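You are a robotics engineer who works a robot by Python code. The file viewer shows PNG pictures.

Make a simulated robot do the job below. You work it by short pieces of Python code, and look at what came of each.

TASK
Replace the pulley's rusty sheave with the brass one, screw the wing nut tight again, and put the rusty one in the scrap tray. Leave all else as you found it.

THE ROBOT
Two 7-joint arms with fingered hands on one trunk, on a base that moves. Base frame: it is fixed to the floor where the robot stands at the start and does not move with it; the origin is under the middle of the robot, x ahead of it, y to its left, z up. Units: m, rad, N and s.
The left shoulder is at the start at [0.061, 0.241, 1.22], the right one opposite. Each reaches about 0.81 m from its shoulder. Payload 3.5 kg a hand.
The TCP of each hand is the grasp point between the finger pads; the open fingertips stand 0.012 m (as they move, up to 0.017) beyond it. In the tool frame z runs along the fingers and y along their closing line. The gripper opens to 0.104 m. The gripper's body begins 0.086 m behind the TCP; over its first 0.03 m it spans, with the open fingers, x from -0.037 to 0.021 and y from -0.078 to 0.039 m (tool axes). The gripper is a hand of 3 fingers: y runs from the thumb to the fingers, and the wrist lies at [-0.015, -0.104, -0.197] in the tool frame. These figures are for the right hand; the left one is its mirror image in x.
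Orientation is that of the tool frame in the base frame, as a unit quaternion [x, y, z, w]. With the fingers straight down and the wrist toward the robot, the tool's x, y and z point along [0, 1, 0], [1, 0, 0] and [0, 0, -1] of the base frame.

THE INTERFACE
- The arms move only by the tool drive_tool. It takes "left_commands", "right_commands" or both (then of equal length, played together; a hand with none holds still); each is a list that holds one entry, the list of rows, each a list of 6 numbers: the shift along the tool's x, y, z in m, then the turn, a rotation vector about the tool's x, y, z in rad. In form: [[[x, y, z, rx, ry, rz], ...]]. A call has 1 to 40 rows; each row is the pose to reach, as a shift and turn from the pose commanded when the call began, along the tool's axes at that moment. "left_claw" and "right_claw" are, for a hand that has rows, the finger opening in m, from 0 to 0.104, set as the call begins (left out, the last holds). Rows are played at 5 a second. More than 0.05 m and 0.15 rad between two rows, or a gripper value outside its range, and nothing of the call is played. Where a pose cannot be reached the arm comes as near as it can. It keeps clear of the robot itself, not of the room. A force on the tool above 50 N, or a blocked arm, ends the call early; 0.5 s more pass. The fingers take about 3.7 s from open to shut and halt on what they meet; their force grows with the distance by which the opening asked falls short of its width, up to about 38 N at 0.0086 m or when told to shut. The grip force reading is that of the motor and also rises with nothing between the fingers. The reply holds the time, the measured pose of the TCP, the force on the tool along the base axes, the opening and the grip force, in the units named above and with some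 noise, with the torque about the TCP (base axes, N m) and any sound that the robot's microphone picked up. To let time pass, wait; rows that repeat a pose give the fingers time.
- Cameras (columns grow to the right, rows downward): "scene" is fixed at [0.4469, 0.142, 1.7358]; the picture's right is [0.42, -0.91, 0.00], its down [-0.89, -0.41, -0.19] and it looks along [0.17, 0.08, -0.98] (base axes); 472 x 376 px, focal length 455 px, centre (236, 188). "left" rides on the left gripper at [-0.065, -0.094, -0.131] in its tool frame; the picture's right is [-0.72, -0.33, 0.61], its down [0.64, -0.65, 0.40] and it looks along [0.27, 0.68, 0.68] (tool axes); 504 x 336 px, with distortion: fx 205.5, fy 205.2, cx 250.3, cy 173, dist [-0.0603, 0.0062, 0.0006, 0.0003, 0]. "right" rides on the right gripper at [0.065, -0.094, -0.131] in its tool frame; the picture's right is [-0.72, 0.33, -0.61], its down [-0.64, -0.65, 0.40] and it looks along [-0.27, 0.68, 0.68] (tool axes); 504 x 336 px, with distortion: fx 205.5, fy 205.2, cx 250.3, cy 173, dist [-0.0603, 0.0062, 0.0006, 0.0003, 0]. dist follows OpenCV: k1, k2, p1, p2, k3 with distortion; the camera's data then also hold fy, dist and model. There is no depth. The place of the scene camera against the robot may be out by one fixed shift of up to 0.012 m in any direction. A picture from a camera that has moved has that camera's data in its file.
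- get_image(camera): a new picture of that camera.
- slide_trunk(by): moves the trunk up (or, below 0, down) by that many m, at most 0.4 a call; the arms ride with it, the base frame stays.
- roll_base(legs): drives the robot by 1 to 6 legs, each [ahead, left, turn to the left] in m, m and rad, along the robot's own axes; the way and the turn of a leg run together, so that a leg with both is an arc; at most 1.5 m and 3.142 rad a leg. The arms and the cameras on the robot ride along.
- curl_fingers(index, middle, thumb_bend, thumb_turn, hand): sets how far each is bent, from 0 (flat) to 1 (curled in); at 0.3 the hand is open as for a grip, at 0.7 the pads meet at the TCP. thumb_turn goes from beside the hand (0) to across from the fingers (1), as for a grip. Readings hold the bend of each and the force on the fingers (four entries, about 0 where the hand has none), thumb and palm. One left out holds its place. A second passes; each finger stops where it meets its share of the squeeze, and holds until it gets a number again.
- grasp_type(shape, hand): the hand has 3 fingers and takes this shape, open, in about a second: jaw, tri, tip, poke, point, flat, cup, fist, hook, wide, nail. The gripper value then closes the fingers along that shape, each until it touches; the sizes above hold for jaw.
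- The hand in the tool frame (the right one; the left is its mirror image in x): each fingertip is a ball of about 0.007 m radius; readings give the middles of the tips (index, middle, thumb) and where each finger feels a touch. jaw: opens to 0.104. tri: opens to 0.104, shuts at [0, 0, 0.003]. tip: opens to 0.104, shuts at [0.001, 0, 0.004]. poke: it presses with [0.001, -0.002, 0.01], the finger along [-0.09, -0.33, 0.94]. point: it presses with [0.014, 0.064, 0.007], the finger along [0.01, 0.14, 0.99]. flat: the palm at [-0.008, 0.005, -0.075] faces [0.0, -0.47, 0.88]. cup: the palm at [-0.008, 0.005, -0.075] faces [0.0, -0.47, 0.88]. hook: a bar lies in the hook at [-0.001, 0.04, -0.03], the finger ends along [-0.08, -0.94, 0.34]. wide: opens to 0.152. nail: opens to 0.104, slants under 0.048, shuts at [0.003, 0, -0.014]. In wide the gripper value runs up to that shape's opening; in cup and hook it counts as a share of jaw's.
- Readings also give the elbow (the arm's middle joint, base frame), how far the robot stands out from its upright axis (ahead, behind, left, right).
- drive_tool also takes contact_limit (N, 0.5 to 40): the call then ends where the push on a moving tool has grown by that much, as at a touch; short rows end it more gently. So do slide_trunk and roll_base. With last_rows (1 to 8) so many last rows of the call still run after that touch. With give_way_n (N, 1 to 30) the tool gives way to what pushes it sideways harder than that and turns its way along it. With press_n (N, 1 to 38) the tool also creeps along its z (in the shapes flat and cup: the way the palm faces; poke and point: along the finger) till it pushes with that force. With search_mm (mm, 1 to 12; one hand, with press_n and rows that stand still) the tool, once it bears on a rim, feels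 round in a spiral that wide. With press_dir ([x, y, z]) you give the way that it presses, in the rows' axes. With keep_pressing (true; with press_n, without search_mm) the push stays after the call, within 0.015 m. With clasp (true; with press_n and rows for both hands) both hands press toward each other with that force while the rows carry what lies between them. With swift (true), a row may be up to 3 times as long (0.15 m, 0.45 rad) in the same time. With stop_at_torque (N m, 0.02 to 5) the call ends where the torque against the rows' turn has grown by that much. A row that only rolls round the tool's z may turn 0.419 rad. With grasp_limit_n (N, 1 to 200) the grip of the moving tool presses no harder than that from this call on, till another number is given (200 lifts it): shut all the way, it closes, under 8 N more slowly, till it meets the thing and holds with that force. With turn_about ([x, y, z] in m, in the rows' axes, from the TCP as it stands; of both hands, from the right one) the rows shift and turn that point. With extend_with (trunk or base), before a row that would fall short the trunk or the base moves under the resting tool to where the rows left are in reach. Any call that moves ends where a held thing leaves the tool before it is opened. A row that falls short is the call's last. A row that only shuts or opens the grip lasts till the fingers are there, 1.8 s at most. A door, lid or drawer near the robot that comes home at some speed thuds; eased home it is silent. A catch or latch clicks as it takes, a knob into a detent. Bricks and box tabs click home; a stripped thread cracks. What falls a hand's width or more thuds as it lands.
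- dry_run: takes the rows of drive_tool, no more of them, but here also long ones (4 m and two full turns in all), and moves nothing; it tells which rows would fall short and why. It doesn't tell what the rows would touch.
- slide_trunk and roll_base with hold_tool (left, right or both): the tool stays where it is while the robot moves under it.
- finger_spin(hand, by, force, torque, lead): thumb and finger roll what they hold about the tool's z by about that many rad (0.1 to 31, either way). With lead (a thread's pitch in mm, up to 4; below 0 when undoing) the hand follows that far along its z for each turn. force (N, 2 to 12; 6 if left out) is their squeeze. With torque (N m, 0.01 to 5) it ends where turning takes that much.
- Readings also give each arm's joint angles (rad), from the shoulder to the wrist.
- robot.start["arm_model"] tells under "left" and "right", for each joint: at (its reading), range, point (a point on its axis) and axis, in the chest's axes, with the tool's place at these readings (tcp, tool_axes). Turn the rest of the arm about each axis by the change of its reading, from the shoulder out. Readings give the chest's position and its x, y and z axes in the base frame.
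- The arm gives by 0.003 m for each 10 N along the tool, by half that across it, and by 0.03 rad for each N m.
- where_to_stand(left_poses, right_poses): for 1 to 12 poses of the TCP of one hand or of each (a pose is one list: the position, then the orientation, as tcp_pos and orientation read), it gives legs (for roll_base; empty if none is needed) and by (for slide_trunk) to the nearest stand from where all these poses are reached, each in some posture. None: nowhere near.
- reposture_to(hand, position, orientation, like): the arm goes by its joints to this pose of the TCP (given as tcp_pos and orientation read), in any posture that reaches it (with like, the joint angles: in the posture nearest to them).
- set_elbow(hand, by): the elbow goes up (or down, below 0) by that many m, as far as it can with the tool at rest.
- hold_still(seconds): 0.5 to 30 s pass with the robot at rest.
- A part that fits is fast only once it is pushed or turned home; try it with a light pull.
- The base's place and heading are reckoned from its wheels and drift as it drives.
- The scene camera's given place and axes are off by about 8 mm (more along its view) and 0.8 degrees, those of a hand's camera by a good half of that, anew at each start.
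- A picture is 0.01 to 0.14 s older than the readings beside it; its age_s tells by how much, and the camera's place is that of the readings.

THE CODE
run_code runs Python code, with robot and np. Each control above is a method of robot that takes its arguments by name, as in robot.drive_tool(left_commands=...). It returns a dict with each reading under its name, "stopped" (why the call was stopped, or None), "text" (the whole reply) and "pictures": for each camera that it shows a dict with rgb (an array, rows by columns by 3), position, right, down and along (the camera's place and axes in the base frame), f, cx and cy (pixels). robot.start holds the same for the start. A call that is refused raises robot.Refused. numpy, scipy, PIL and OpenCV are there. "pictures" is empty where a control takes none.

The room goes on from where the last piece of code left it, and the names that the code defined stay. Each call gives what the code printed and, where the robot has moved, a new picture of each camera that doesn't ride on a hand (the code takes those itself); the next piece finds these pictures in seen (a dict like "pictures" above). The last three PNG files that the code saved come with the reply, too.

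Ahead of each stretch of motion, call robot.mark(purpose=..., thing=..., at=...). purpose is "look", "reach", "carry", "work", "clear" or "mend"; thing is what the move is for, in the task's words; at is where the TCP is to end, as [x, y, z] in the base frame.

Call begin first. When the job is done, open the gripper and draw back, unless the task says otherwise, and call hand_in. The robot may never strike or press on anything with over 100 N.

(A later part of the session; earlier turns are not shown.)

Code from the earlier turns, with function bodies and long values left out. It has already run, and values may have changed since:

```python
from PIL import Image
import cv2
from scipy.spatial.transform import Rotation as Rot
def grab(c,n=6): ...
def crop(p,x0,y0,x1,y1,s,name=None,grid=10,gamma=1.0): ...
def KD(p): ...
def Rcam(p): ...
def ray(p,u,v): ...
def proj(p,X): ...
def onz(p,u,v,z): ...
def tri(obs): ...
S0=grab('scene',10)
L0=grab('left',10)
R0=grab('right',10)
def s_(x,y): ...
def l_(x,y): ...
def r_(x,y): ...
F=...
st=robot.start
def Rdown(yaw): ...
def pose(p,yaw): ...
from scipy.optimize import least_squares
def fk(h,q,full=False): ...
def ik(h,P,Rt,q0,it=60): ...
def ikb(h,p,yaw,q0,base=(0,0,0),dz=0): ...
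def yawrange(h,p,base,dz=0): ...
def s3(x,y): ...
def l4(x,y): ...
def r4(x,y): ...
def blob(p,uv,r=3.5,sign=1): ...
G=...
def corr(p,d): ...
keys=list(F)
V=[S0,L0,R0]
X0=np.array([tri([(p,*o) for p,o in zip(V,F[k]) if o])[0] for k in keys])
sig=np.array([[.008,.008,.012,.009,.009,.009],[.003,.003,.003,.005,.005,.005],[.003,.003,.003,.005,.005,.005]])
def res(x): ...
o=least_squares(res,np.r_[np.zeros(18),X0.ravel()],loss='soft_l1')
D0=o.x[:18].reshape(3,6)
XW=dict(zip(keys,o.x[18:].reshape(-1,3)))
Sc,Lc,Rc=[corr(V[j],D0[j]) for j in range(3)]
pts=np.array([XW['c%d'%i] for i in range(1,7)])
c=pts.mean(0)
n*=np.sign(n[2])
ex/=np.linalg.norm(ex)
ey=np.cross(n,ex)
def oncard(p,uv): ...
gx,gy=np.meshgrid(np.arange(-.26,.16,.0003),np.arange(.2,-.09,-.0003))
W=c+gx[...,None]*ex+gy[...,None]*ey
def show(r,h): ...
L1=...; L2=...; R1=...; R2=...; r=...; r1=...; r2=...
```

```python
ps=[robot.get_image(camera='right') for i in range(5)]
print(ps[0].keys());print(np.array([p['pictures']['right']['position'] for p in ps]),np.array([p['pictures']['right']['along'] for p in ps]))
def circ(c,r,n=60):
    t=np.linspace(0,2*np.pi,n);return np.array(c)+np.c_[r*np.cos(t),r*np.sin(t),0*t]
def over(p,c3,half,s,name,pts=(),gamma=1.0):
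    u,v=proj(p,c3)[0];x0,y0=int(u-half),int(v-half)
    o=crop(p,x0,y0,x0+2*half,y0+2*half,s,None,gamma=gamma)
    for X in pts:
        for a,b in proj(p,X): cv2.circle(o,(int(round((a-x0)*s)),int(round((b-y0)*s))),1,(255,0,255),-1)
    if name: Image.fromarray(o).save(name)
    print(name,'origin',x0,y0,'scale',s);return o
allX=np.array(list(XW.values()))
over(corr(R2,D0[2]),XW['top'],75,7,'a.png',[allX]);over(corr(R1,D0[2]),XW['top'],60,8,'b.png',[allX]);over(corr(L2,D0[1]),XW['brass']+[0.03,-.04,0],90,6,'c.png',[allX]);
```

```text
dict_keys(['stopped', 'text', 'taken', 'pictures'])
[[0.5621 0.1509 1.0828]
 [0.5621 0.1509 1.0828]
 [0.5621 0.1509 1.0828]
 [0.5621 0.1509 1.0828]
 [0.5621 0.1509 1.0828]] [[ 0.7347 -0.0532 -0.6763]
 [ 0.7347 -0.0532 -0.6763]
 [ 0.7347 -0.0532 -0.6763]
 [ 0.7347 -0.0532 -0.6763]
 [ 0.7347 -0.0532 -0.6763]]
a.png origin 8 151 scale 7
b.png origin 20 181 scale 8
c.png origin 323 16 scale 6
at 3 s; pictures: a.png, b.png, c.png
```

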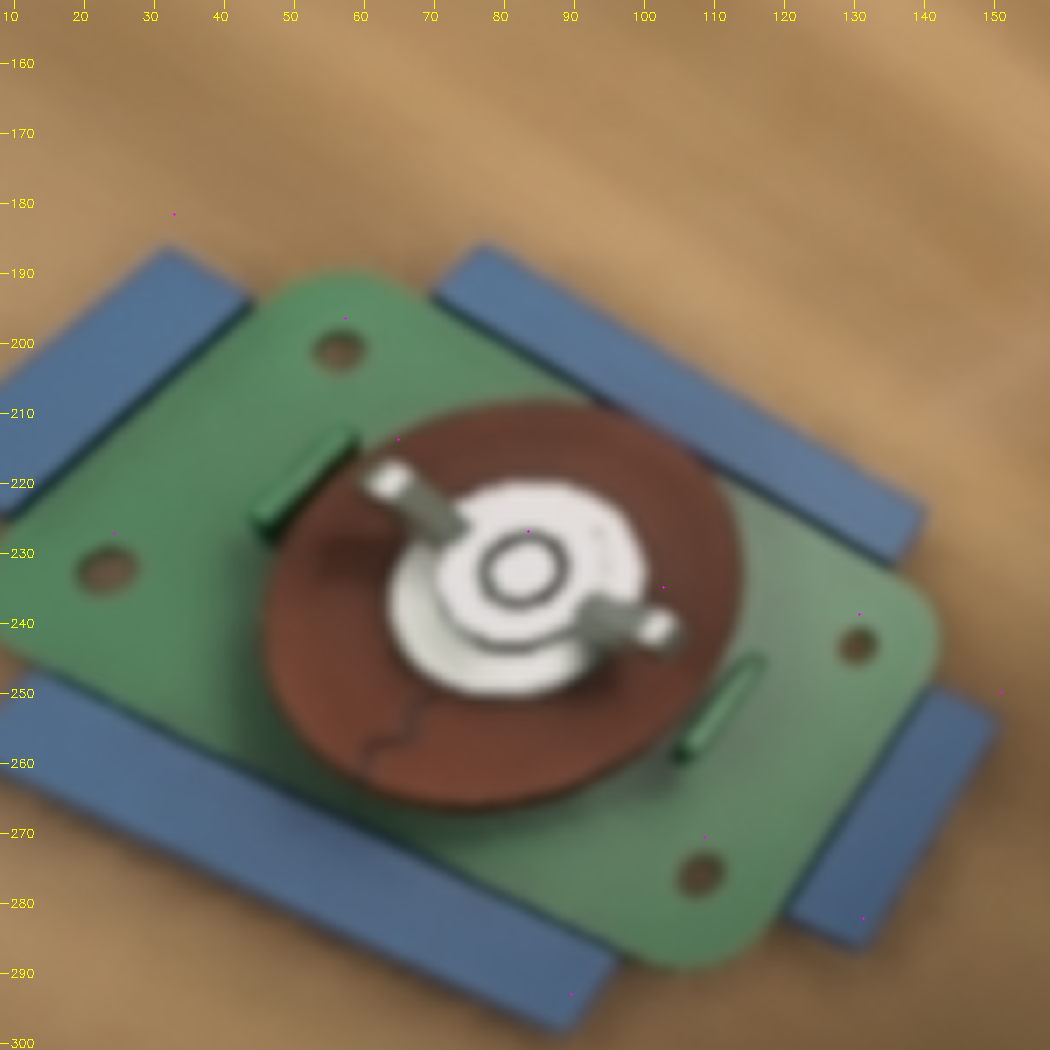

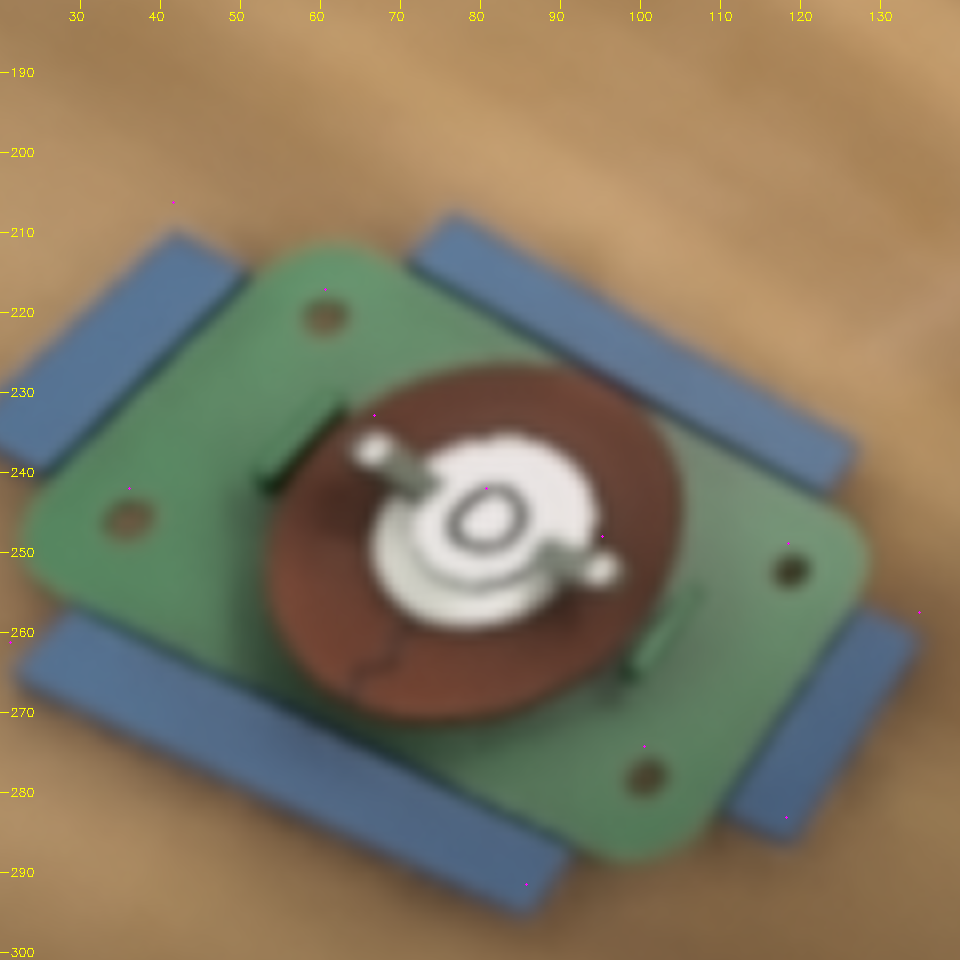

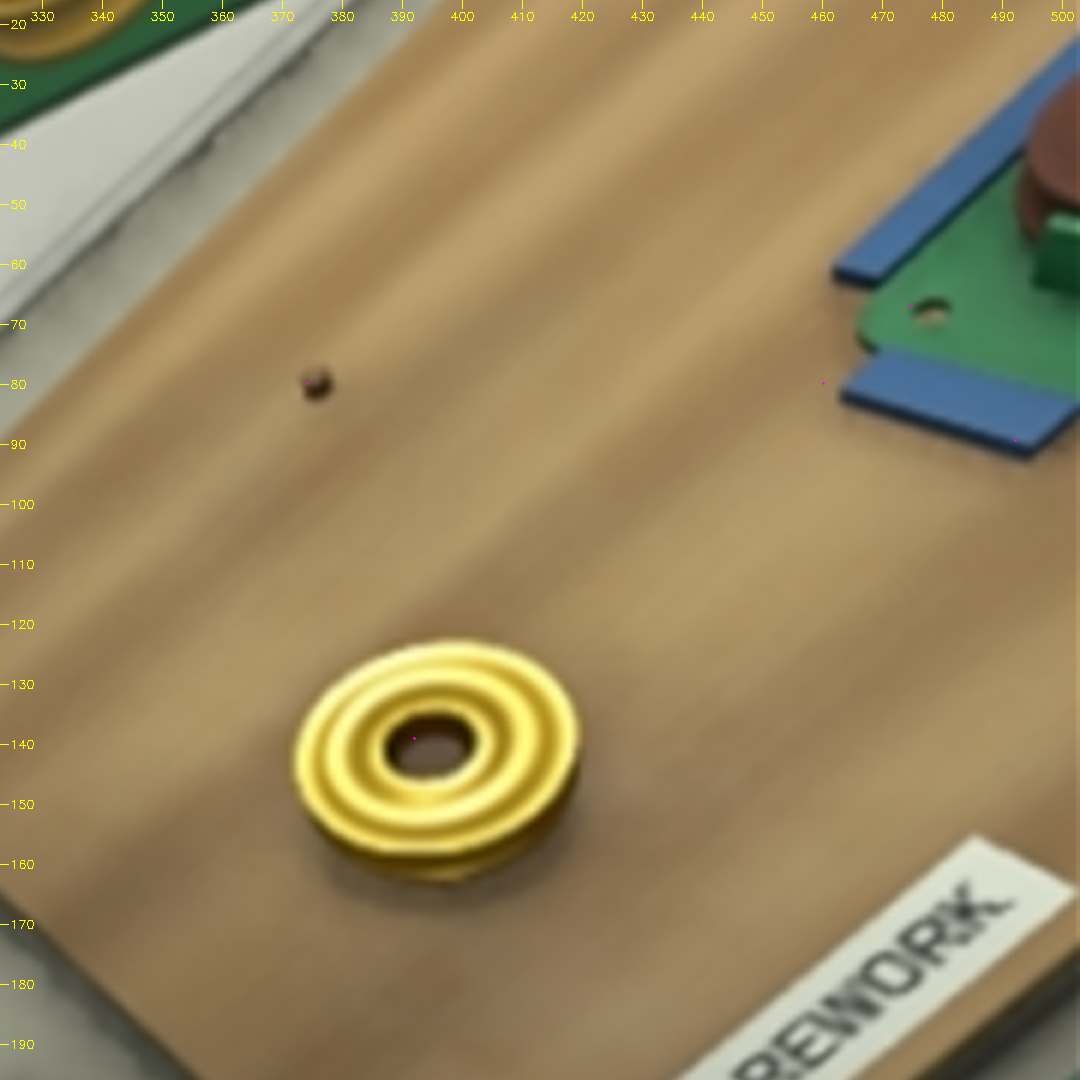

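```python
CMD={h:(np.array(r2[h+'_tcp_pos']),Rdown(0.301)) for h in['left','right']}
LOG=[]
def rows_for(h,poses):
    p0,R0_=CMD[h]
    return [[list(map(float,np.r_[R0_.inv().apply(np.array(p)-p0),(R0_.inv()*R).as_rotvec()])) for p,R in poses]]
def line(a,b,step=0.035,rstep=0.13,n=None,ease=True):
    (p0,Ra),(p1,Rb)=a,b;p1=np.array(p1,float);rv=(Ra.inv()*Rb).as_rotvec()
    k=1.3 if ease else 1
    n=n or max(1,int(np.ceil(k*max(np.linalg.norm(p1-p0)/step,np.linalg.norm(rv)/rstep))))
    s=np.arange(1,n+1)/n
    if ease: s=0.5*s+0.5*(0.5-0.5*np.cos(np.pi*s))
    return [(p0+(p1-p0)*u,Ra*Rot.from_rotvec(rv*u)) for u in s]
def yawof(R): y=R.apply([0,1,0]);return np.degrees(np.arctan2(y[1],y[0]))
def show(r,h):
    R=Rot.from_quat(r[h+'_orientation'])
    print(h[0],'t',r['t'],'stop:',r.get('stopped'),'| pos',r[h+'_tcp_pos'],'d',((np.array(r[h+'_tcp_pos'])-CMD[h][0])*1000).round(1),'yaw %.1f'%yawof(R),'tilt',R.apply([0,0,1])[:2].round(3),'F',r[h+'_contact_force'],'M',r[h+'_moment'],'gap',r[h+'_finger_gap'],'grip',r[h+'_grip_force'],'ff',r[h+'_finger forces'],'tips',r[h+'_fingertips'],{k:v for k,v in r.items() if k not in st})
def drive(h,poses,claw=None,quiet=False,**kw):
    a={h+'_commands':rows_for(h,poses)}
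    if claw is not None:a[h+'_claw']=claw
    r=robot.drive_tool(**a,**kw);CMD[h]=(np.array(poses[-1][0],float),poses[-1][1]);LOG.append(r)
    if not quiet or r['stopped']: show(r,h)
    return r
def dry(h,poses): print(robot.dry_run(**{h+'_commands':rows_for(h,poses)})['text'])
Y=lambda d:Rdown(np.radians(d))
N=np.array([0.588,0.183])
tgt=(np.r_[N,0.915],Y(21.5))
dry('right',[tgt]+[(np.r_[N,0.883],Y(y)) for y in [21.5,60,100,140,160,140,100,60,20,-10,-30,-40,-50]])
robot.mark(purpose='reach',thing='wing nut',at=[0.588,0.183,0.883])
r=drive('right',line(CMD['right'],tgt,n=12),claw=0.028)
R3=grab('right');r3=r
crop(R3,0,0,504,336,2,'a.png',grid=20);over(corr(R3,D0[2]),XW['top'],60,8,'b.png',[allX]);
```

```text
every row is in reach
right fingertips at the last pose, as now bent (base frame): [[0.63, 0.142, 0.879], [0.617, 0.13, 0.878], [0.55, 0.228, 0.88]]
r t 6.2 stop: None | pos [0.5873, 0.184, 0.913] d [-0.7  1.  -2. ] yaw 21.6 tilt [ 0.001 -0.003] F [-0.6, -0.3, -0.5] M [-0.03, -0.01, 0.01] gap 0.0282 grip 0.0 ff [0.0, 0.0, 0.0, 0.1, 0.1, 0.0] tips [[0.0056, 0.0205, 0.0045], [-0.0109, 0.0214, 0.0036], [-0.0002, -0.0225, 0.0029]] {"right joints allow a turn about the tool's z of": [1.745, -3.665]}
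b.png origin 159 161 scale 8
at 6 s; pictures: scene, a.png, b.png
```

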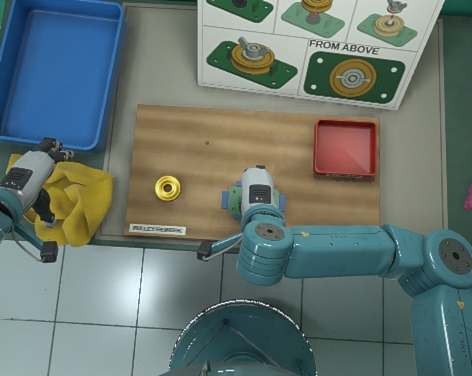

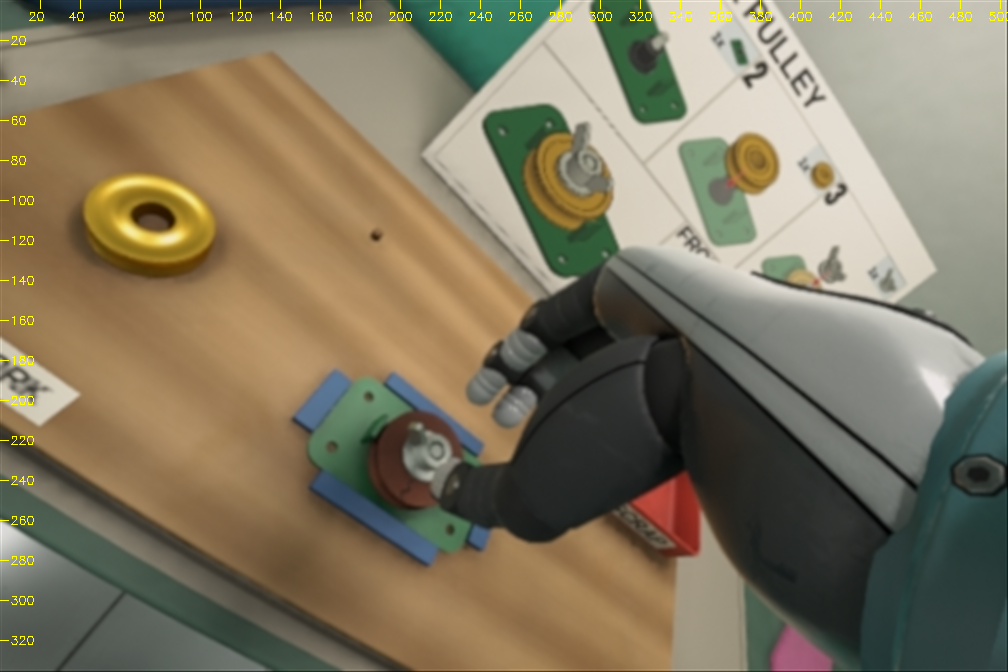

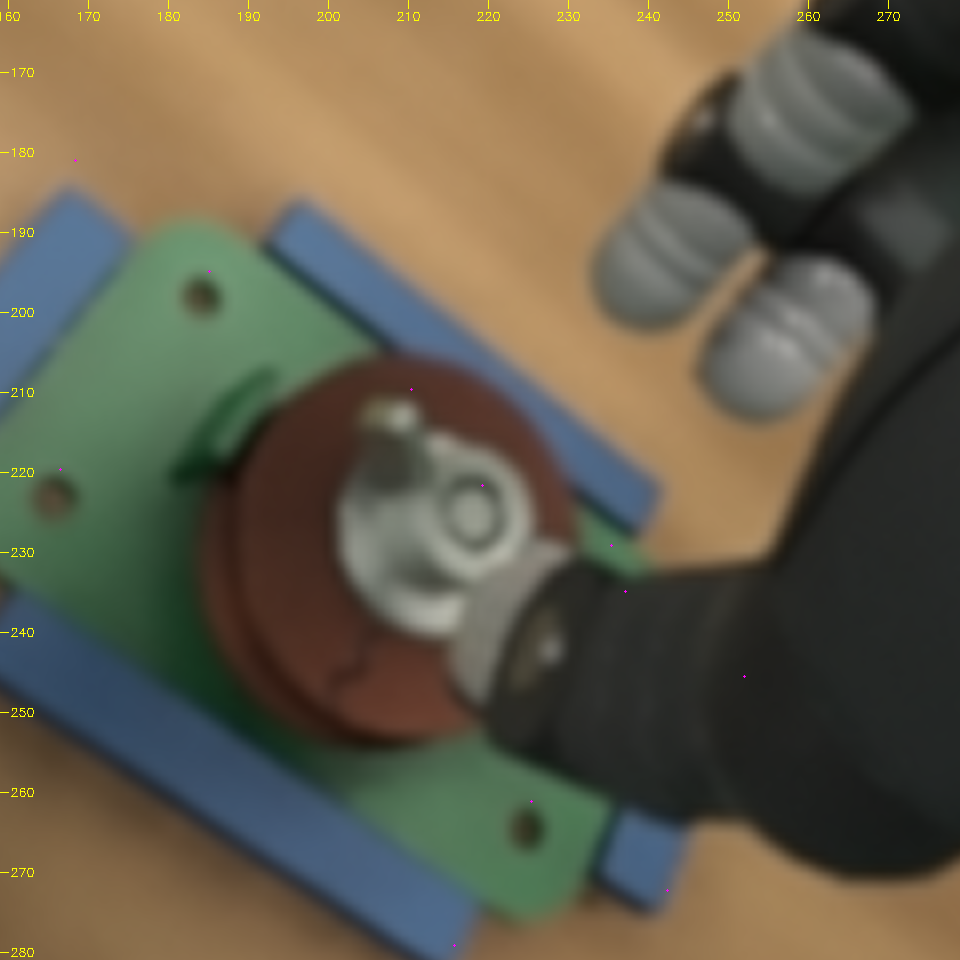

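```python
def o_(x0,y0,s): return lambda x,y:(x0+x/s,y0+y/s)
VIEWS=[]
for j,(p,cam) in enumerate(zip([S0,L0,R0],[0,1,2])):
    VIEWS.append(dict(p=p,cam=cam,old=True,obs={k:F[k][j] for k in F if F[k][j]}))
f=o_(8,151,7)
ob2={'hFL':f(340,351),'hNL':f(107,571),'hNR':f(701,876),'hFR':f(858,646),'top':f(524,569),'wL':f(391,481),'wR':f(656,628),'bl_fl':f(167,244),'bn_r':f(563,1038),'br_n':f(860,952),'br_f':f(1001,724),
 'knot':blob(R2,(79,106.5),5,-1),'c1':blob(R2,(275,121),5),'c4':blob(R2,(250,147),5),'c5':blob(R2,(213.5,115.5),3.5),'c6':blob(R2,(238,111),3.5)}
f=o_(20,181,8)
ob1={'hFL':f(326,316),'hNL':f(128,521),'hNR':f(646,778),'hFR':f(791,570),'top':f(487,518),'wL':f(374,450),'wR':f(601,569),'bl_fl':f(176,229),'bn_r':f(526,920),'br_n':f(788,847),'br_f':f(922,639)}
f=o_(159,161,8)
ob3={'hFL':f(201,297),'hNL':f(55,497),'hNR':f(526,830),'top':f(472,514),'wL':f(401,415),'bl_fl':f(69,185),'br_n':f(660,915),
 'knot':blob(R3,(188,117.5),4.5,-1),'B_fl':(137,26),'brass':(76.7,108)}
f=o_(323,16,6)
obl2={'hFL':f(932,313),'bl_fl':f(840,391),'bl_nl':f(1031,449),'brass':f(430,746),'knot':blob(L2,(375.7,80),4.5,-1),'B_fl':(284.5,129),'B_nl':(410,246.5)}
for p,cam,ob in[(R1,2,ob1),(R2,2,ob2),(R3,2,ob3),(L2,1,obl2)]: VIEWS.append(dict(p=p,cam=cam,old=False,obs=ob))
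def toolcam(h):
    # mount from the readings
    out=[]
    for r_,p in ([(st,R0),(r1,R1),(r2,R2),(r3,R3)] if h=='right' else [(st,L0),(r1,L1),(r2,L2)]):
        R=Rot.from_quat(r_[h+'_orientation']).as_matrix()
        out.append(np.r_[R.T@(p['position']-r_[h+'_tcp_pos']),(R.T@Rcam(p)).T.ravel()])
    print(np.array(out)[:,:3].round(4));m=np.mean(out,0);q=dict(R0);q.update(position=m[:3],right=m[3:6],down=m[6:9],along=m[9:]);return q
TC={'right':toolcam('right'),'left':toolcam('left')}
f=o_(159,161,8)
TIPS=[(2,np.array(r3['right_fingertips'][0]),f(648,275)),(2,np.array(r3['right_fingertips'][1]),f(757,362))]
print(proj(TC['right'],np.array(r3['right_fingertips'])),proj(corr(TC['right'],D0[2]),np.array(r3['right_fingertips'])),[t[2] for t in TIPS])
def BA(tipsig=0.8,extra=None):
    global XN,DN,VN,BS
    keys=[k for k in XW];nv=len(VIEWS)
    def res(x):
        d=x[:18].reshape(3,6);b=x[18:21];vn=x[21:21+6*nv].reshape(nv,6);X=x[21+6*nv:].reshape(-1,3)
        r=[(d/sig).ravel(),b/[.004,.004,.008],(vn/[.0005,.0005,.0005,.0015,.0015,.0015]).ravel()]
        Xo=Rot.from_euler('z',b[2]).apply(X-[.17,0,0])+[.17+b[0],b[1],0]
        for j,v in enumerate(VIEWS):
            ks=list(v['obs']);XX=(Xo if v['old'] else X)[[keys.index(k) for k in ks]]
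            r.append(((proj(corr(v['p'],d[v['cam']]+vn[j]),XX)-np.array([v['obs'][k] for k in ks]))/0.4).ravel())
        for c,t,uv in TIPS: r.append((proj(corr(TC['right' if c==2 else 'left'],d[c]),t)[0]-uv)/tipsig)
        z=lambda ks:np.array([X[keys.index(k),2] for k in ks])
        r.append(z(['t1','t2'])/.002);zb=z(['B_nr','B_fl','B_nl']);r.append((zb-zb.mean())/.0005)
        if extra: r.append(extra(dict(zip(keys,X))))
        return np.concatenate(r)
    o=least_squares(res,np.r_[D0.ravel(),np.zeros(3+6*nv),np.array([XW[k] for k in keys]).ravel()],loss='soft_l1',x_scale=0.001)
    DN=o.x[:18].reshape(3,6);BS=o.x[18:21];VN=o.x[21:21+6*nv].reshape(nv,6);XN=dict(zip(keys,o.x[21+6*nv:].reshape(-1,3)))
    sd=np.sqrt(np.diag(np.linalg.inv(o.jac.T@o.jac)))[21+6*nv:].reshape(-1,3)
    print('cost',o.cost,DN.round(4),BS.round(4))
    for k in ['top','wL','wR','brass','hFL','hNL','hNR','hFR','B_fl']: print(k,XN[k].round(4),sd[keys.index(k)].round(4))
BA(100);BA()
```

```text
[[ 0.065  -0.0933 -0.1323]
 [ 0.0657 -0.0929 -0.1312]
 [ 0.0651 -0.0945 -0.1312]
 [ 0.0652 -0.0928 -0.1313]]
[[-0.0642 -0.0934 -0.1298]
 [-0.065  -0.094  -0.1305]
 [-0.0643 -0.0957 -0.13  ]]
[[246.38433904 193.77681765]
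 [260.15434853 203.63538306]
 [234.16448447 237.8567229 ]] [[239.84065079 195.3623231 ]
 [253.50407923 205.02717712]
 [226.80437215 238.57267403]] [(240.0, 195.375), (253.625, 206.25)]
cost 22.323692955570372 [[-0.0089 -0.0081  0.0039 -0.0015 -0.0033  0.0014]
 [ 0.003   0.0013  0.002  -0.0031  0.007   0.0035]
 [ 0.006  -0.0009 -0.0045  0.001   0.0022  0.001 ]] [0.0029 0.0022 0.0014]
top [0.5887 0.1821 0.8753] [0.0034 0.0029 0.0035]
wL [0.583  0.1972 0.8827] [0.0034 0.0029 0.0035]
wR [0.5946 0.167  0.8827] [0.0034 0.0029 0.0036]
brass [0.5414 0.3451 0.8564] [0.0033 0.003  0.0035]
hFL [0.5905 0.2244 0.8456] [0.0034 0.0029 0.0035]
hNL [0.5588 0.2121 0.8457] [0.0033 0.0029 0.0035]
hNR [0.587  0.1396 0.8455] [0.0034 0.0029 0.0036]
hFR [0.6186 0.152  0.8458] [0.0035 0.003  0.0038]
B_fl [0.6765 0.4829 0.8399] [0.0038 0.0035 0.0036]
cost 23.001310585465248 [[-0.0092 -0.0092  0.0042 -0.0013 -0.0035  0.0008]
 [ 0.0023  0.0014  0.003  -0.0034  0.0066  0.0032]
 [ 0.0056 -0.0021 -0.0038  0.0015  0.002   0.0008]] [0.0031 0.0021 0.0014]
top [0.5895 0.1833 0.8749] [0.0024 0.0009 0.003 ]
wL [0.5838 0.1983 0.8824] [0.0024 0.0009 0.003 ]
wR [0.5954 0.1682 0.8824] [0.0025 0.0009 0.0031]
brass [0.5421 0.3463 0.8561] [0.0025 0.0013 0.0031]
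hFL [0.5912 0.2256 0.8453] [0.0025 0.001  0.003 ]
hNL [0.5596 0.2133 0.8454] [0.0024 0.001  0.0031]
hNR [0.5878 0.1408 0.8452] [0.0025 0.0009 0.0031]
hFR [0.6194 0.1532 0.8455] [0.0025 0.0009 0.0034]
B_fl [0.6771 0.4842 0.8396] [0.003  0.002  0.0031]
at 6 s; pictures: none, as the robot has not moved
```

```python
def ballring(p,c,r=0.007,n=24):
    d=c-p['position'];d/=np.linalg.norm(d);a=np.cross(d,[0,0,1]);a/=np.linalg.norm(a);b=np.cross(d,a);t=np.linspace(0,2*np.pi,n)
    return np.r_[[c],c+r*(np.outer(np.cos(t),a)+np.outer(np.sin(t),b))]
def tview(h,p,D=None):
    q=corr(TC[h],(DN if D is None else D)[2 if h=='right' else 1]);q['rgb']=p['rgb'];return q
outs=[]
for h,p in[('right',R0),('left',L2)]:
    q=tview(h,p);T=np.array(st[h+'_fingertips']);rings=[ballring(q,t) for t in T]
    outs.append(np.hstack([over(q,T[:2].mean(0),22,12,None,rings,gamma=.7),over(q,T[2],22,12,None,rings,gamma=.7)]))
Image.fromarray(np.vstack(outs)).save('a.png')
```

```text
None origin 236 152 scale 12
None origin 184 263 scale 12
None origin 208 146 scale 12
None origin 260 260 scale 12
at 6 s; pictures: a.png
```

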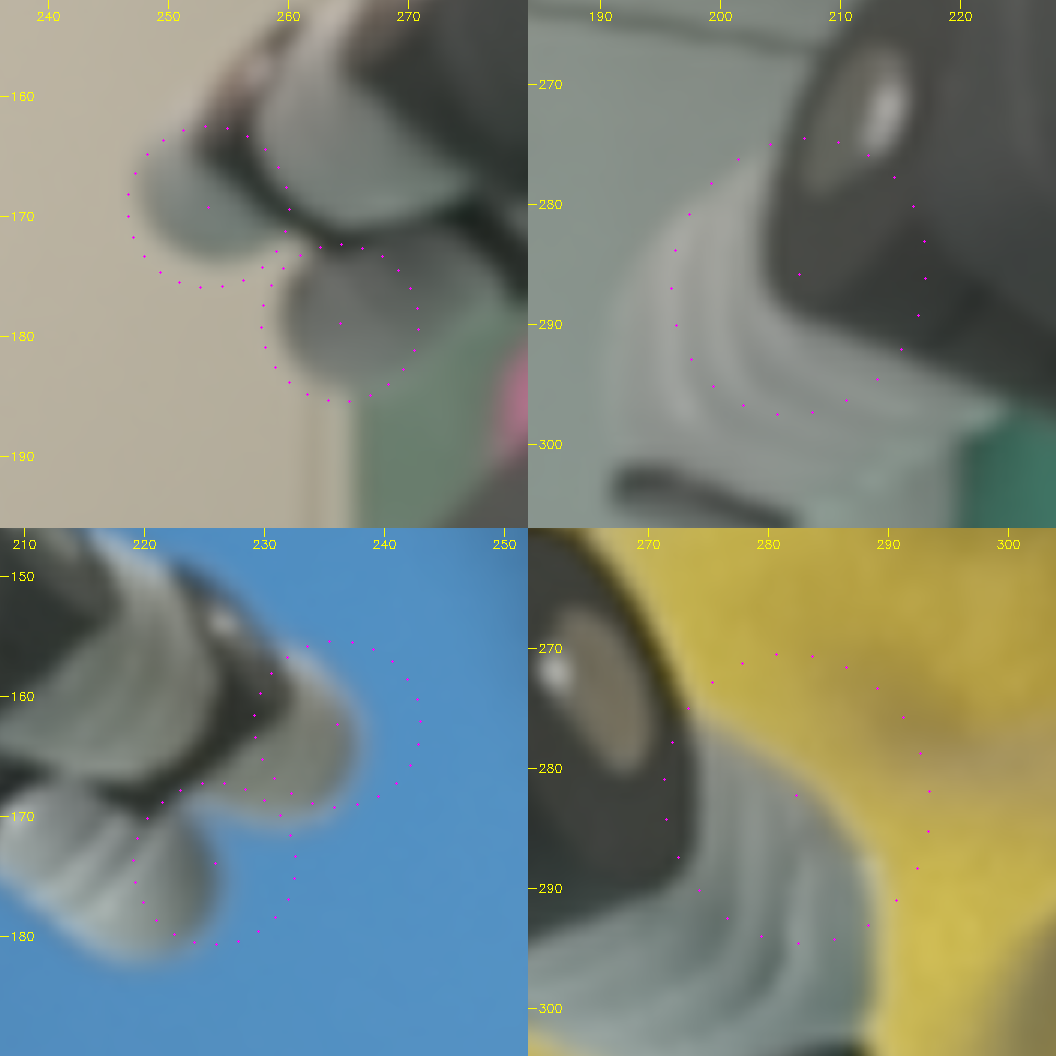

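```python
TC['right']['position']=np.array([.065,-.094,-.131]);TC['left']['position']=np.array([-.065,-.094,-.131])
TIPS+=[(2,np.array(st['right_fingertips'][0]),(254.2,167.6)),(2,np.array(st['right_fingertips'][1]),(265.8,178.0)),(1,np.array(st['left_fingertips'][0]),(231.8,164.5)),(1,np.array(st['left_fingertips'][1]),(219.6,176))]
BA()
N=XN['top'][:2].copy();ZT=XN['top'][2]
HUB=np.array([-0.002,0.0005,0])
OFF=np.array([-0.0003,0.0005,-0.001]) # measured minus commanded
def nutpose(z,yaw): R=Y(yaw);return (np.r_[N,z]-R.apply(HUB)-OFF,R)
if np.linalg.norm(N-[.589,.183])<0.005:
    r=drive('right',line(CMD['right'],nutpose(ZT+0.010,21.3),n=4))
    R4=grab('right');r4=r
    over(corr(R4,DN[2]),XN['top'],50,10,'b.png',[np.array(list(XN.values()))],gamma=.8)
```

```text
cost 28.50396965408501 [[-0.0074 -0.0096  0.0107 -0.0013 -0.0021 -0.0015]
 [ 0.0068  0.      0.0078 -0.0033  0.0064  0.0004]
 [ 0.0053 -0.0014  0.0017  0.0026  0.0024 -0.0014]] [0.0021 0.0006 0.0015]
top [0.5931 0.1825 0.8712] [0.0019 0.0007 0.0024]
wL [0.5873 0.1975 0.8787] [0.0019 0.0007 0.0023]
wR [0.599  0.1675 0.8787] [0.0019 0.0007 0.0024]
brass [0.5453 0.3448 0.8524] [0.0019 0.001  0.0025]
hFL [0.5947 0.2246 0.8416] [0.0019 0.0007 0.0024]
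hNL [0.5632 0.2123 0.8418] [0.0018 0.0007 0.0025]
hNR [0.5914 0.14   0.8417] [0.0019 0.0007 0.0025]
hFR [0.623  0.1525 0.842 ] [0.002  0.0007 0.0028]
B_fl [0.6796 0.4823 0.836 ] [0.0026 0.0016 0.0025]
r t 7.4 stop: None | pos [0.5921, 0.1834, 0.8809] d [-0.1 -0.3 -1.3] yaw 21.5 tilt [ 0.002 -0.001] F [-0.2, 0.5, -0.5] M [0.0, 0.01, 0.0] gap 0.0282 grip 0.1 ff [0.0, 0.0, 0.1, 0.0, 0.1, 0.1] tips [[0.0056, 0.0205, 0.0045], [-0.0109, 0.0214, 0.0036], [-0.0002, -0.0225, 0.0029]] {"right joints allow a turn about the tool's z of": [1.745, -3.491]}
b.png origin 183 170 scale 10
at 7 s; pictures: scene, b.png
```

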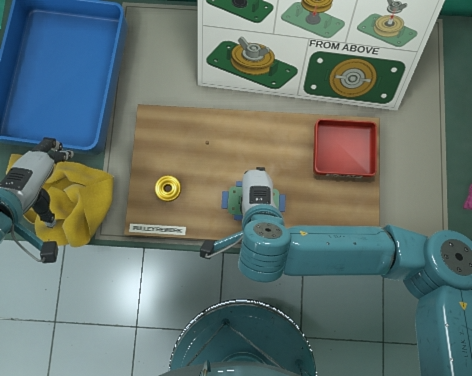

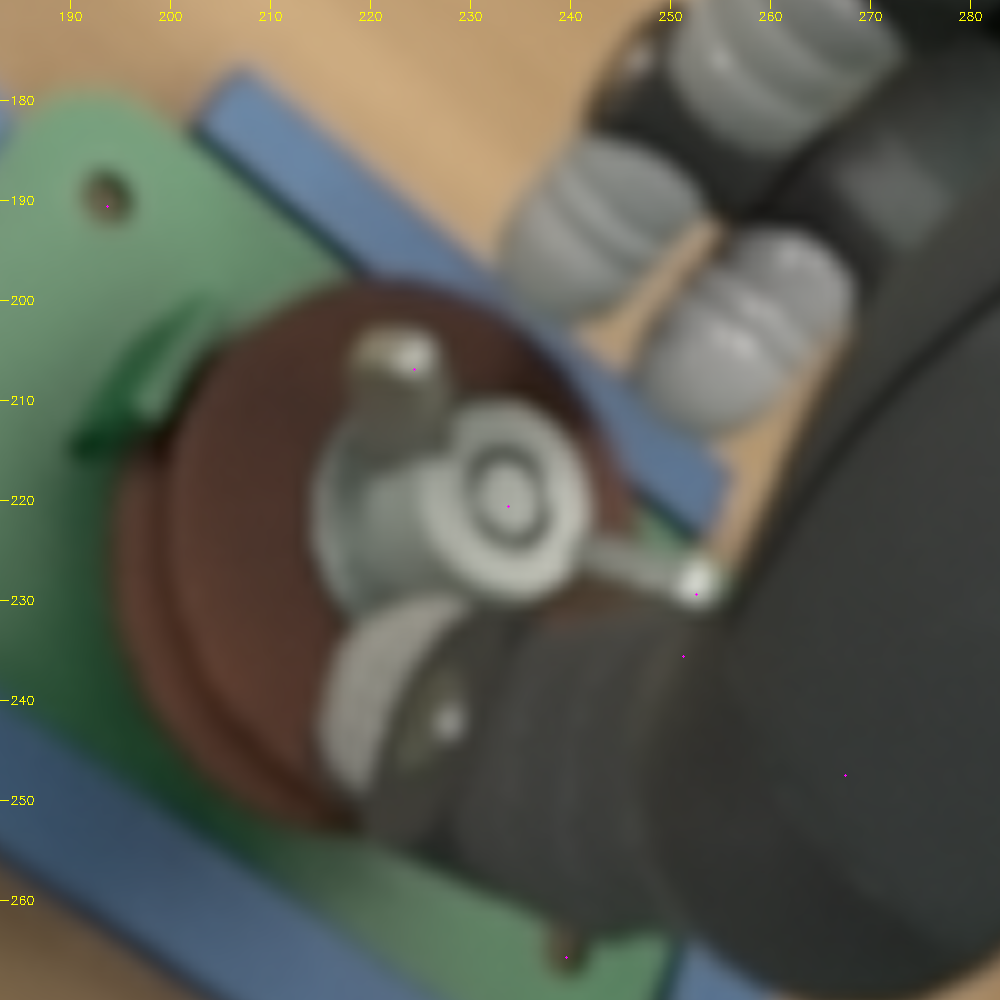

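```python
N=np.array([0.5915,0.1830])
r=drive('right',line(CMD['right'],nutpose(0.866,21.3),n=12,ease=False),contact_limit=2.5)
print(r['text'])
R5=grab('right');r5=r
over(corr(R5,DN[2]),XN['top'],50,10,'b.png',[np.array(list(XN.values()))],gamma=.8);
def tcp_from_cam(h,p):
    R=Rcam(p)@Rcam(TC[h]).T;return p['position']-R@TC[h]['position']
print([tcp_from_cam('right',p).round(4) for p in(R2,R3,R4,R5)])
```

```text
r t 10.7 stop: stopped in row 12 (right hand): the force on the tool changed by as much as was asked; the commanded pose now lies on the row's line, as far along as the tool got | pos [0.5902, 0.1831, 0.8681] d [-0.4 -1.1  1.1] yaw 21.6 tilt [ 0.002 -0.001] F [-0.9, -0.7, 1.4] M [-0.01, -0.04, -0.02] gap 0.0275 grip 0.0 ff [1.2, 0.0, 0.0, 0.0, 0.0, 0.0] tips [[0.0056, 0.0205, 0.0045], [-0.0115, 0.0217, 0.0037], [-0.0002, -0.0225, 0.0029]] {'right_touch': [[0.0099, 0.0221, 0.0128], None, None], "right joints allow a turn about the tool's z of": [1.745, -3.491], 'stopped in row 12 (right hand)': "the force on the tool changed by as much as was asked; the commanded pose now lies on the row's line, as far along as the tool got"}
t: 10.7
left_tcp_pos: [0.4586, 0.4805, 0.9889]
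left_orientation: [0.594, 0.805, 0.001, 0.0]
left_contact_force: [0.3, -0.1, 0.5]
left_moment: [-0.01, -0.01, 0.02]
left_finger_gap: 0.1036
left_grip_force: 0.1
left_shape: jaw
left_bend: [0.3, 0.3, 0.3, 0.97]
left_finger forces: [0.1, 0.0, 0.1, 0.0, 0.0, 0.1]
left_fingertips: [[-0.0059, 0.0586, 0.0027], [0.011, 0.0582, 0.0044], [-0.0001, -0.0591, 0.0022]]
left_joint angles: [0.246, 1.199, 0.354, 2.368, 1.169, -1.613, 0.618]
left_elbow: [0.1303, 0.5395, 1.0392]
right_tcp_pos: [0.5902, 0.1831, 0.8681]
right_orientation: [0.562, 0.827, 0.0, 0.001]
right_contact_force: [-0.9, -0.7, 1.4]
right_moment: [-0.01, -0.04, -0.02]
right_finger_gap: 0.0275
right_grip_force: 0.0
right_shape: jaw
right_bend: [0.59, 0.59, 0.59, 1.0]
right_finger forces: [1.2, 0.0, 0.0, 0.0, 0.0, 0.0]
right_fingertips: [[0.0056, 0.0205, 0.0045], [-0.0115, 0.0217, 0.0037], [-0.0002, -0.0225, 0.0029]]
right_touch: [[0.0099, 0.0221, 0.0128], -, -]
right_joint angles: [1.319, 0.124, -1.419, 1.908, 0.522, -1.784, 1.484]
right_elbow: [0.5913, -0.128, 1.0132]
right joints allow a turn about the tool's z of: [1.745, -3.491]
trunk travel left (down, up): [-0.236, 0.518]
robot x, y, heading: [0.172, 0.002, 0.3]
stands out: [0.515, 0.24, 0.6, 0.31]
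chest position: [0.2331, 0.0226, 1.1425]
chest axes: [[0.9388, 0.2909, -0.1846], [-0.296, 0.9552, 0.0], [0.1764, 0.0546, 0.9828]]
stopped in row 12 (right hand): the force on the tool changed by as much as was asked; the commanded pose now lies on the row's line, as far along as the tool got
b.png origin 196 165 scale 10
[array([0.6715, 0.1169, 0.952 ]), array([0.5884, 0.1846, 0.9134]), array([0.593 , 0.1846, 0.8818]), array([0.5902, 0.1858, 0.8678])]
at 11 s; pictures: scene, b.png
```

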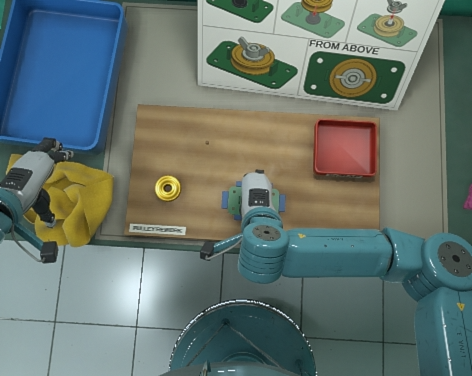

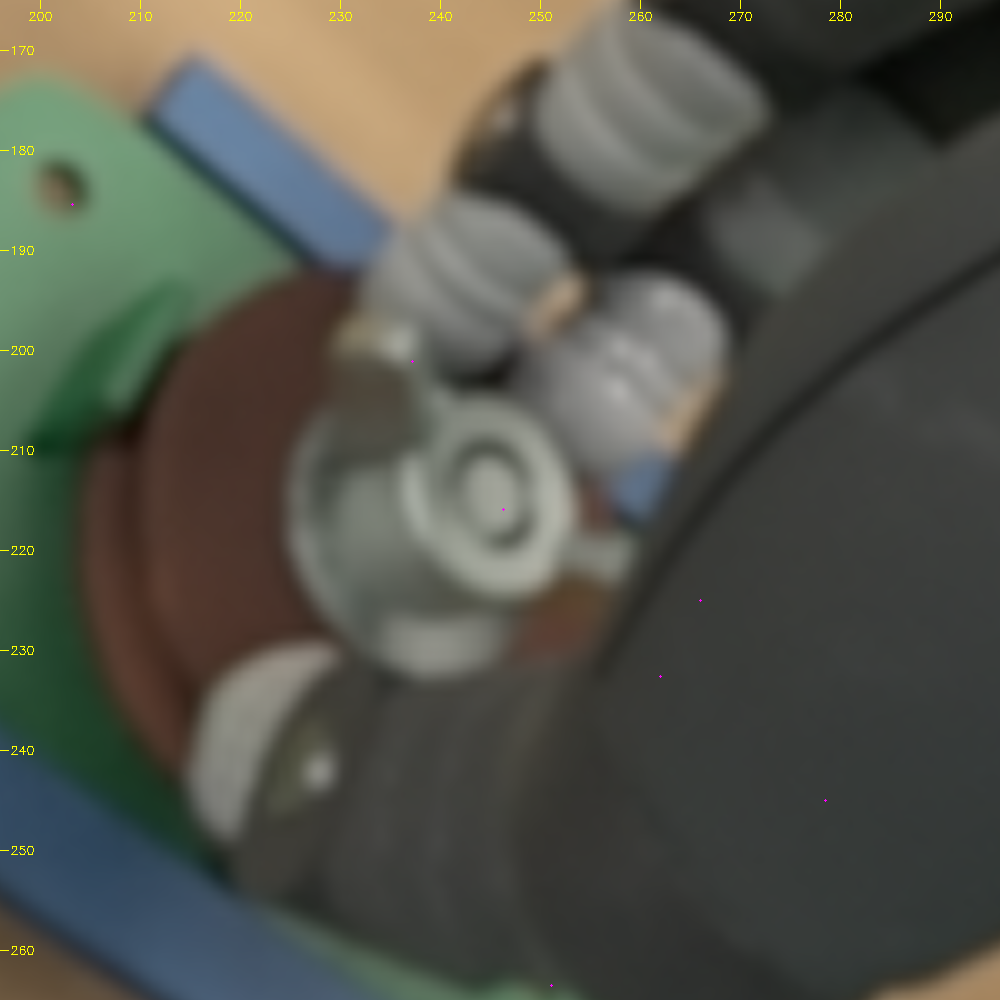

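```python
CMD['right']=(CMD['right'][0]+[0,0,0.001],CMD['right'][1])
f4=o_(183,170,10);f5=o_(196,165,10);f2=o_(8,151,7);f3=o_(159,161,8)
VIEWS.append(dict(p=R4,cam=2,old=False,obs={'hFL':f4(104,199),'top':f4(510,496),'wL':f4(415,356),'wR':f4(697,583),'hNR':f4(564,952)}))
VIEWS.append(dict(p=R5,cam=2,old=False,obs={'hFL':f5(61,190),'top':f5(491,494),'wL':f5(398,342)}))
for v in VIEWS[-2:]:
    v['obs']['knot']=blob(v['p'],proj(corr(v['p'],DN[2]),XN['knot'])[0],4.5,-1)
BA()
def cv(j): return corr(VIEWS[j]['p'],DN[VIEWS[j]['cam']]+VN[j])
def fitcirc(obs,c,z0,r0):
    o=least_squares(lambda x:[np.linalg.norm(onz(p,*uv,x[0])[:2]-c)-x[1] for p,uv in obs],[z0,r0]);return o.x.round(4),np.abs(o.fun).max().round(4)
def mk(j,f,l): return [(cv(j),f(*u)) for u in l]
def fits():
    c=XN['top'][:2]
    a=fitcirc(mk(4,f2,[(530,400),(744,570),(470,808),(264,620),(340,468),(650,740),(690,445),(320,755)])+mk(7,f4,[(172,500),(185,600),(240,680),(320,725),(400,279),(520,325),(600,410),(260,320)])+mk(2,r_,[(405,340),(430,400),(520,470),(640,494),(740,462),(783,385),(740,295),(600,236)]),c,.86,.025)
    print('sheave top',a)
    print('sheave bottom',fitcirc(mk(7,f4,[(115,550),(130,640),(210,765),(330,822)])+mk(2,r_,[(440,450),(520,505),(620,530),(720,505)])+mk(4,f2,[(470,817)]),c,.85,.025))
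    print('flange',fitcirc(mk(4,f2,[(540,481),(646,570),(500,697),(389,605)])+mk(8,f5,[(290,500),(330,610),(430,680),(500,655)])+mk(2,r_,[(507,340),(560,398),(630,414),(690,392)]),c,.86,.012))
    print('hub top',fitcirc(mk(8,f5,[(404,470),(470,395),(560,455),(577,520),(510,598),(425,545)])+mk(4,f2,[(437,580),(510,642)])+mk(2,r_,[(543,300),(610,352),(676,310),(605,254)]),c,.87,.008))
    return a[0][0]
zs=fits();dzs=XN['top'][2]-zs
EX=lambda X:np.array([(X['top'][2]-dzs-0.8565)/0.0007])
BA(extra=EX);fits()
```

```text
cost 32.622321932730806 [[-0.0068 -0.0096  0.0108 -0.0006 -0.0026 -0.0009]
 [ 0.0066  0.0001  0.0084 -0.0028  0.006   0.0008]
 [ 0.0054 -0.0012  0.0022  0.0031  0.002  -0.0001]] [0.0022 0.0002 0.0014]
top [0.5935 0.183  0.871 ] [0.0019 0.0006 0.0021]
wL [0.5878 0.1981 0.8784] [0.0018 0.0006 0.0021]
wR [0.5994 0.168  0.8785] [0.0019 0.0006 0.0021]
brass [0.5458 0.3455 0.8522] [0.0019 0.0009 0.0023]
hFL [0.5951 0.2252 0.8412] [0.0019 0.0006 0.0022]
hNL [0.5635 0.2129 0.8415] [0.0018 0.0006 0.0023]
hNR [0.5918 0.1406 0.8411] [0.0019 0.0006 0.0023]
hFR [0.6234 0.153  0.8417] [0.002  0.0007 0.0026]
B_fl [0.6802 0.483  0.8359] [0.0025 0.0015 0.0023]
sheave top (array([0.8591, 0.0246]), np.float64(0.0035))
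sheave bottom (array([0.8489, 0.0251]), np.float64(0.0009))
flange (array([0.8618, 0.0129]), np.float64(0.0012))
hub top (array([0.8719, 0.0087]), np.float64(0.002))
cost 33.27057123275638 [[-0.0057 -0.0106  0.0106  0.     -0.0029 -0.0005]
 [ 0.0067  0.0002  0.0103 -0.0023  0.0057  0.0009]
 [ 0.0053 -0.0011  0.0046  0.0034  0.0019  0.0006]] [0.0025 0.0003 0.0014]
top [0.5954 0.183  0.8686] [0.001  0.0006 0.0007]
wL [0.5896 0.1981 0.8761] [0.001  0.0006 0.0009]
wR [0.6013 0.1679 0.8763] [0.001  0.0006 0.001 ]
brass [0.5476 0.346  0.8498] [0.0011 0.0007 0.0012]
hFL [0.597  0.2253 0.8389] [0.001  0.0006 0.001 ]
hNL [0.5654 0.213  0.8391] [0.001  0.0006 0.0012]
hNR [0.5937 0.1404 0.8387] [0.0011 0.0006 0.0011]
hFR [0.6254 0.1529 0.8393] [0.0011 0.0006 0.0017]
B_fl [0.6825 0.4841 0.8336] [0.0015 0.0012 0.0013]
sheave top (array([0.8569, 0.0246]), np.float64(0.0034))
sheave bottom (array([0.8469, 0.0252]), np.float64(0.0011))
flange (array([0.8596, 0.0129]), np.float64(0.0014))
hub top (array([0.8697, 0.0088]), np.float64(0.0022))
at 11 s; pictures: none, as the robot has not moved
```

```python
N=np.array([0.595,0.183]);OFF=np.array([0.0,0.0003,-0.0009])
g=nutpose(0.8716,21.3)
r=drive('right',[g]*6,claw=0.0,grasp_limit_n=20)
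R6=grab('right');r6=r
def look(h,name='b.png',c=None,half=45,s=11,pts=(),n=6):
    p=grab(h,n);q=corr(p,DN[2 if h=='right' else 1])
    over(q,XN['top'] if c is None else c,half,s,name,pts,gamma=.8);return p
look('right');
```

```text
r t 12.3 stop: None | pos [0.5928, 0.1854, 0.8698] d [-1.   1.  -2.7] yaw 21.6 tilt [0. 0.] F [-0.5, 2.8, 1.6] M [0.02, 0.03, 0.02] gap 0.0092 grip 20.5 ff [11.7, 7.8, 0.1, 0.0, 17.0, 0.2] tips [[0.0068, 0.0079, 0.004], [-0.012, 0.0121, 0.0048], [0.0024, -0.0094, 0.002]] {'left_mean force': [0.03, -0.1, 0.07], 'right_mean force': [0.48, 1.45, 0.16], 'right_touch': [[0.0049, 0.0043, 0.004], [-0.0095, 0.0065, 0.0038], [0.0002, -0.0049, 0.0029]], "right joints allow a turn about the tool's z of": [1.745, -3.491]}
b.png origin 195 174 scale 11
at 12 s; pictures: scene, b.png
```

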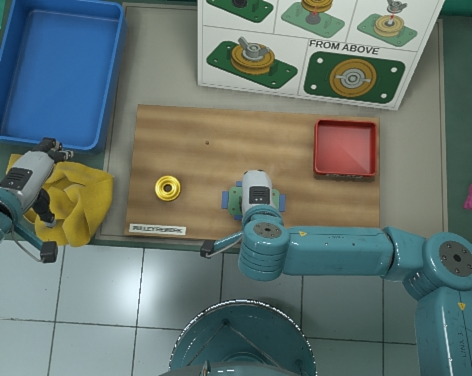

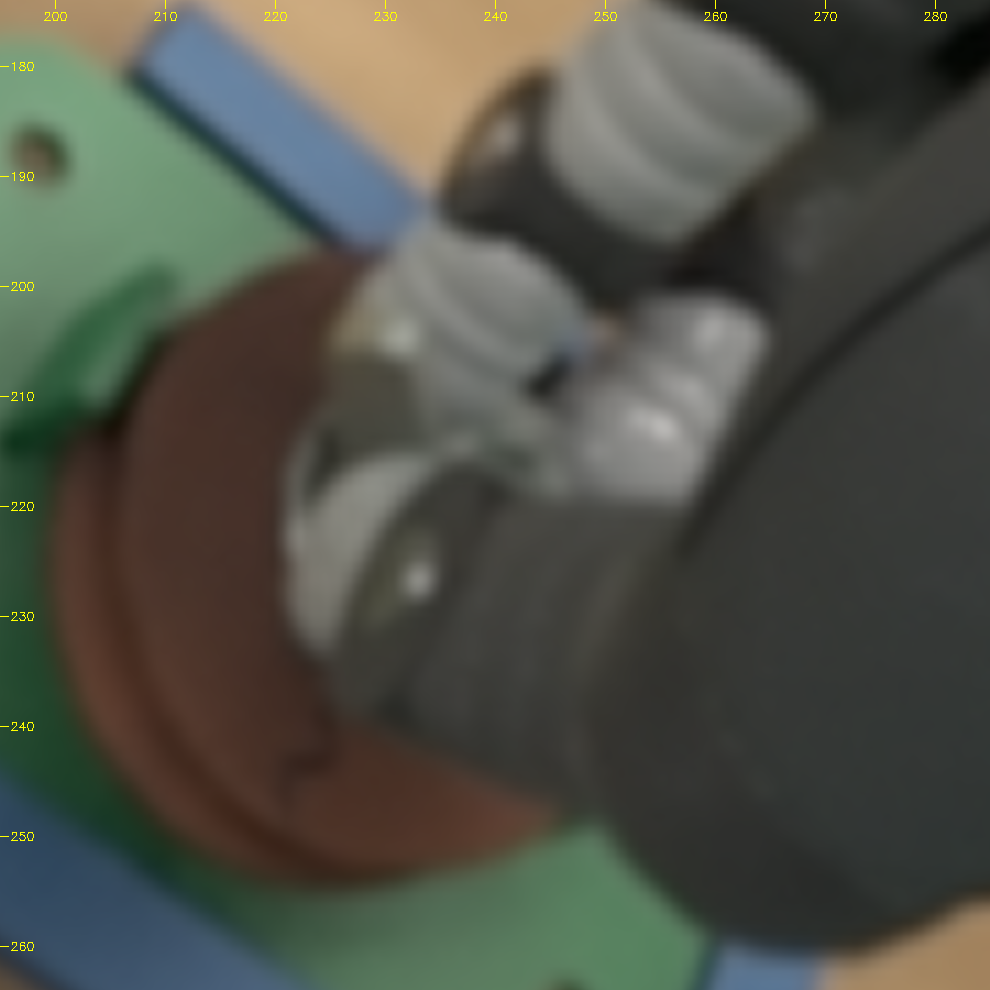

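```python
def c3(T):
    T=np.array(T)[:,:2];A=2*(T[1:]-T[0]);b=(T[1:]**2).sum(1)-(T[0]**2).sum();c=np.linalg.solve(A,b);return c,np.linalg.norm(T[0]-c)
print(c3(r6['right_fingertips']))
def tcpfit(h,p,obs):
    # horizontal TCP place that makes known features fit the picture
    q=corr(p,DN[2 if h=='right' else 1])
    d=np.array([XN[k]-onz(q,*uv,XN[k][2]) for k,uv in obs.items()]);return tcp_from_cam(h,p)+d.mean(0),d
f=o_(195,174,11)
t,d=tcpfit('right',R6,{'wL':f(400,335),'hFL':f(39,158)});print(t,d.round(4),Y(21.5).inv().apply(XN['top']-t).round(4))
q=tview('right',R6);T=np.array(r6['right_fingertips'])
hc=Y(21.5).inv().apply(XN['top']-t)
over(q,np.zeros(3),30,16,'a.png',[ballring(q,t_) for t_ in T]+[circ(hc,.0082)],gamma=.7);
```

```text
(array([-0.00448537,  0.00156073]), np.float64(0.012943952244857218))
[0.59348666 0.18634444 0.87173224] [[-0.0004  0.0001  0.    ]
 [-0.0004  0.0004  0.    ]] [-0.0038  0.0006  0.0031]
a.png origin 209 186 scale 16
at 12 s; pictures: a.png
```

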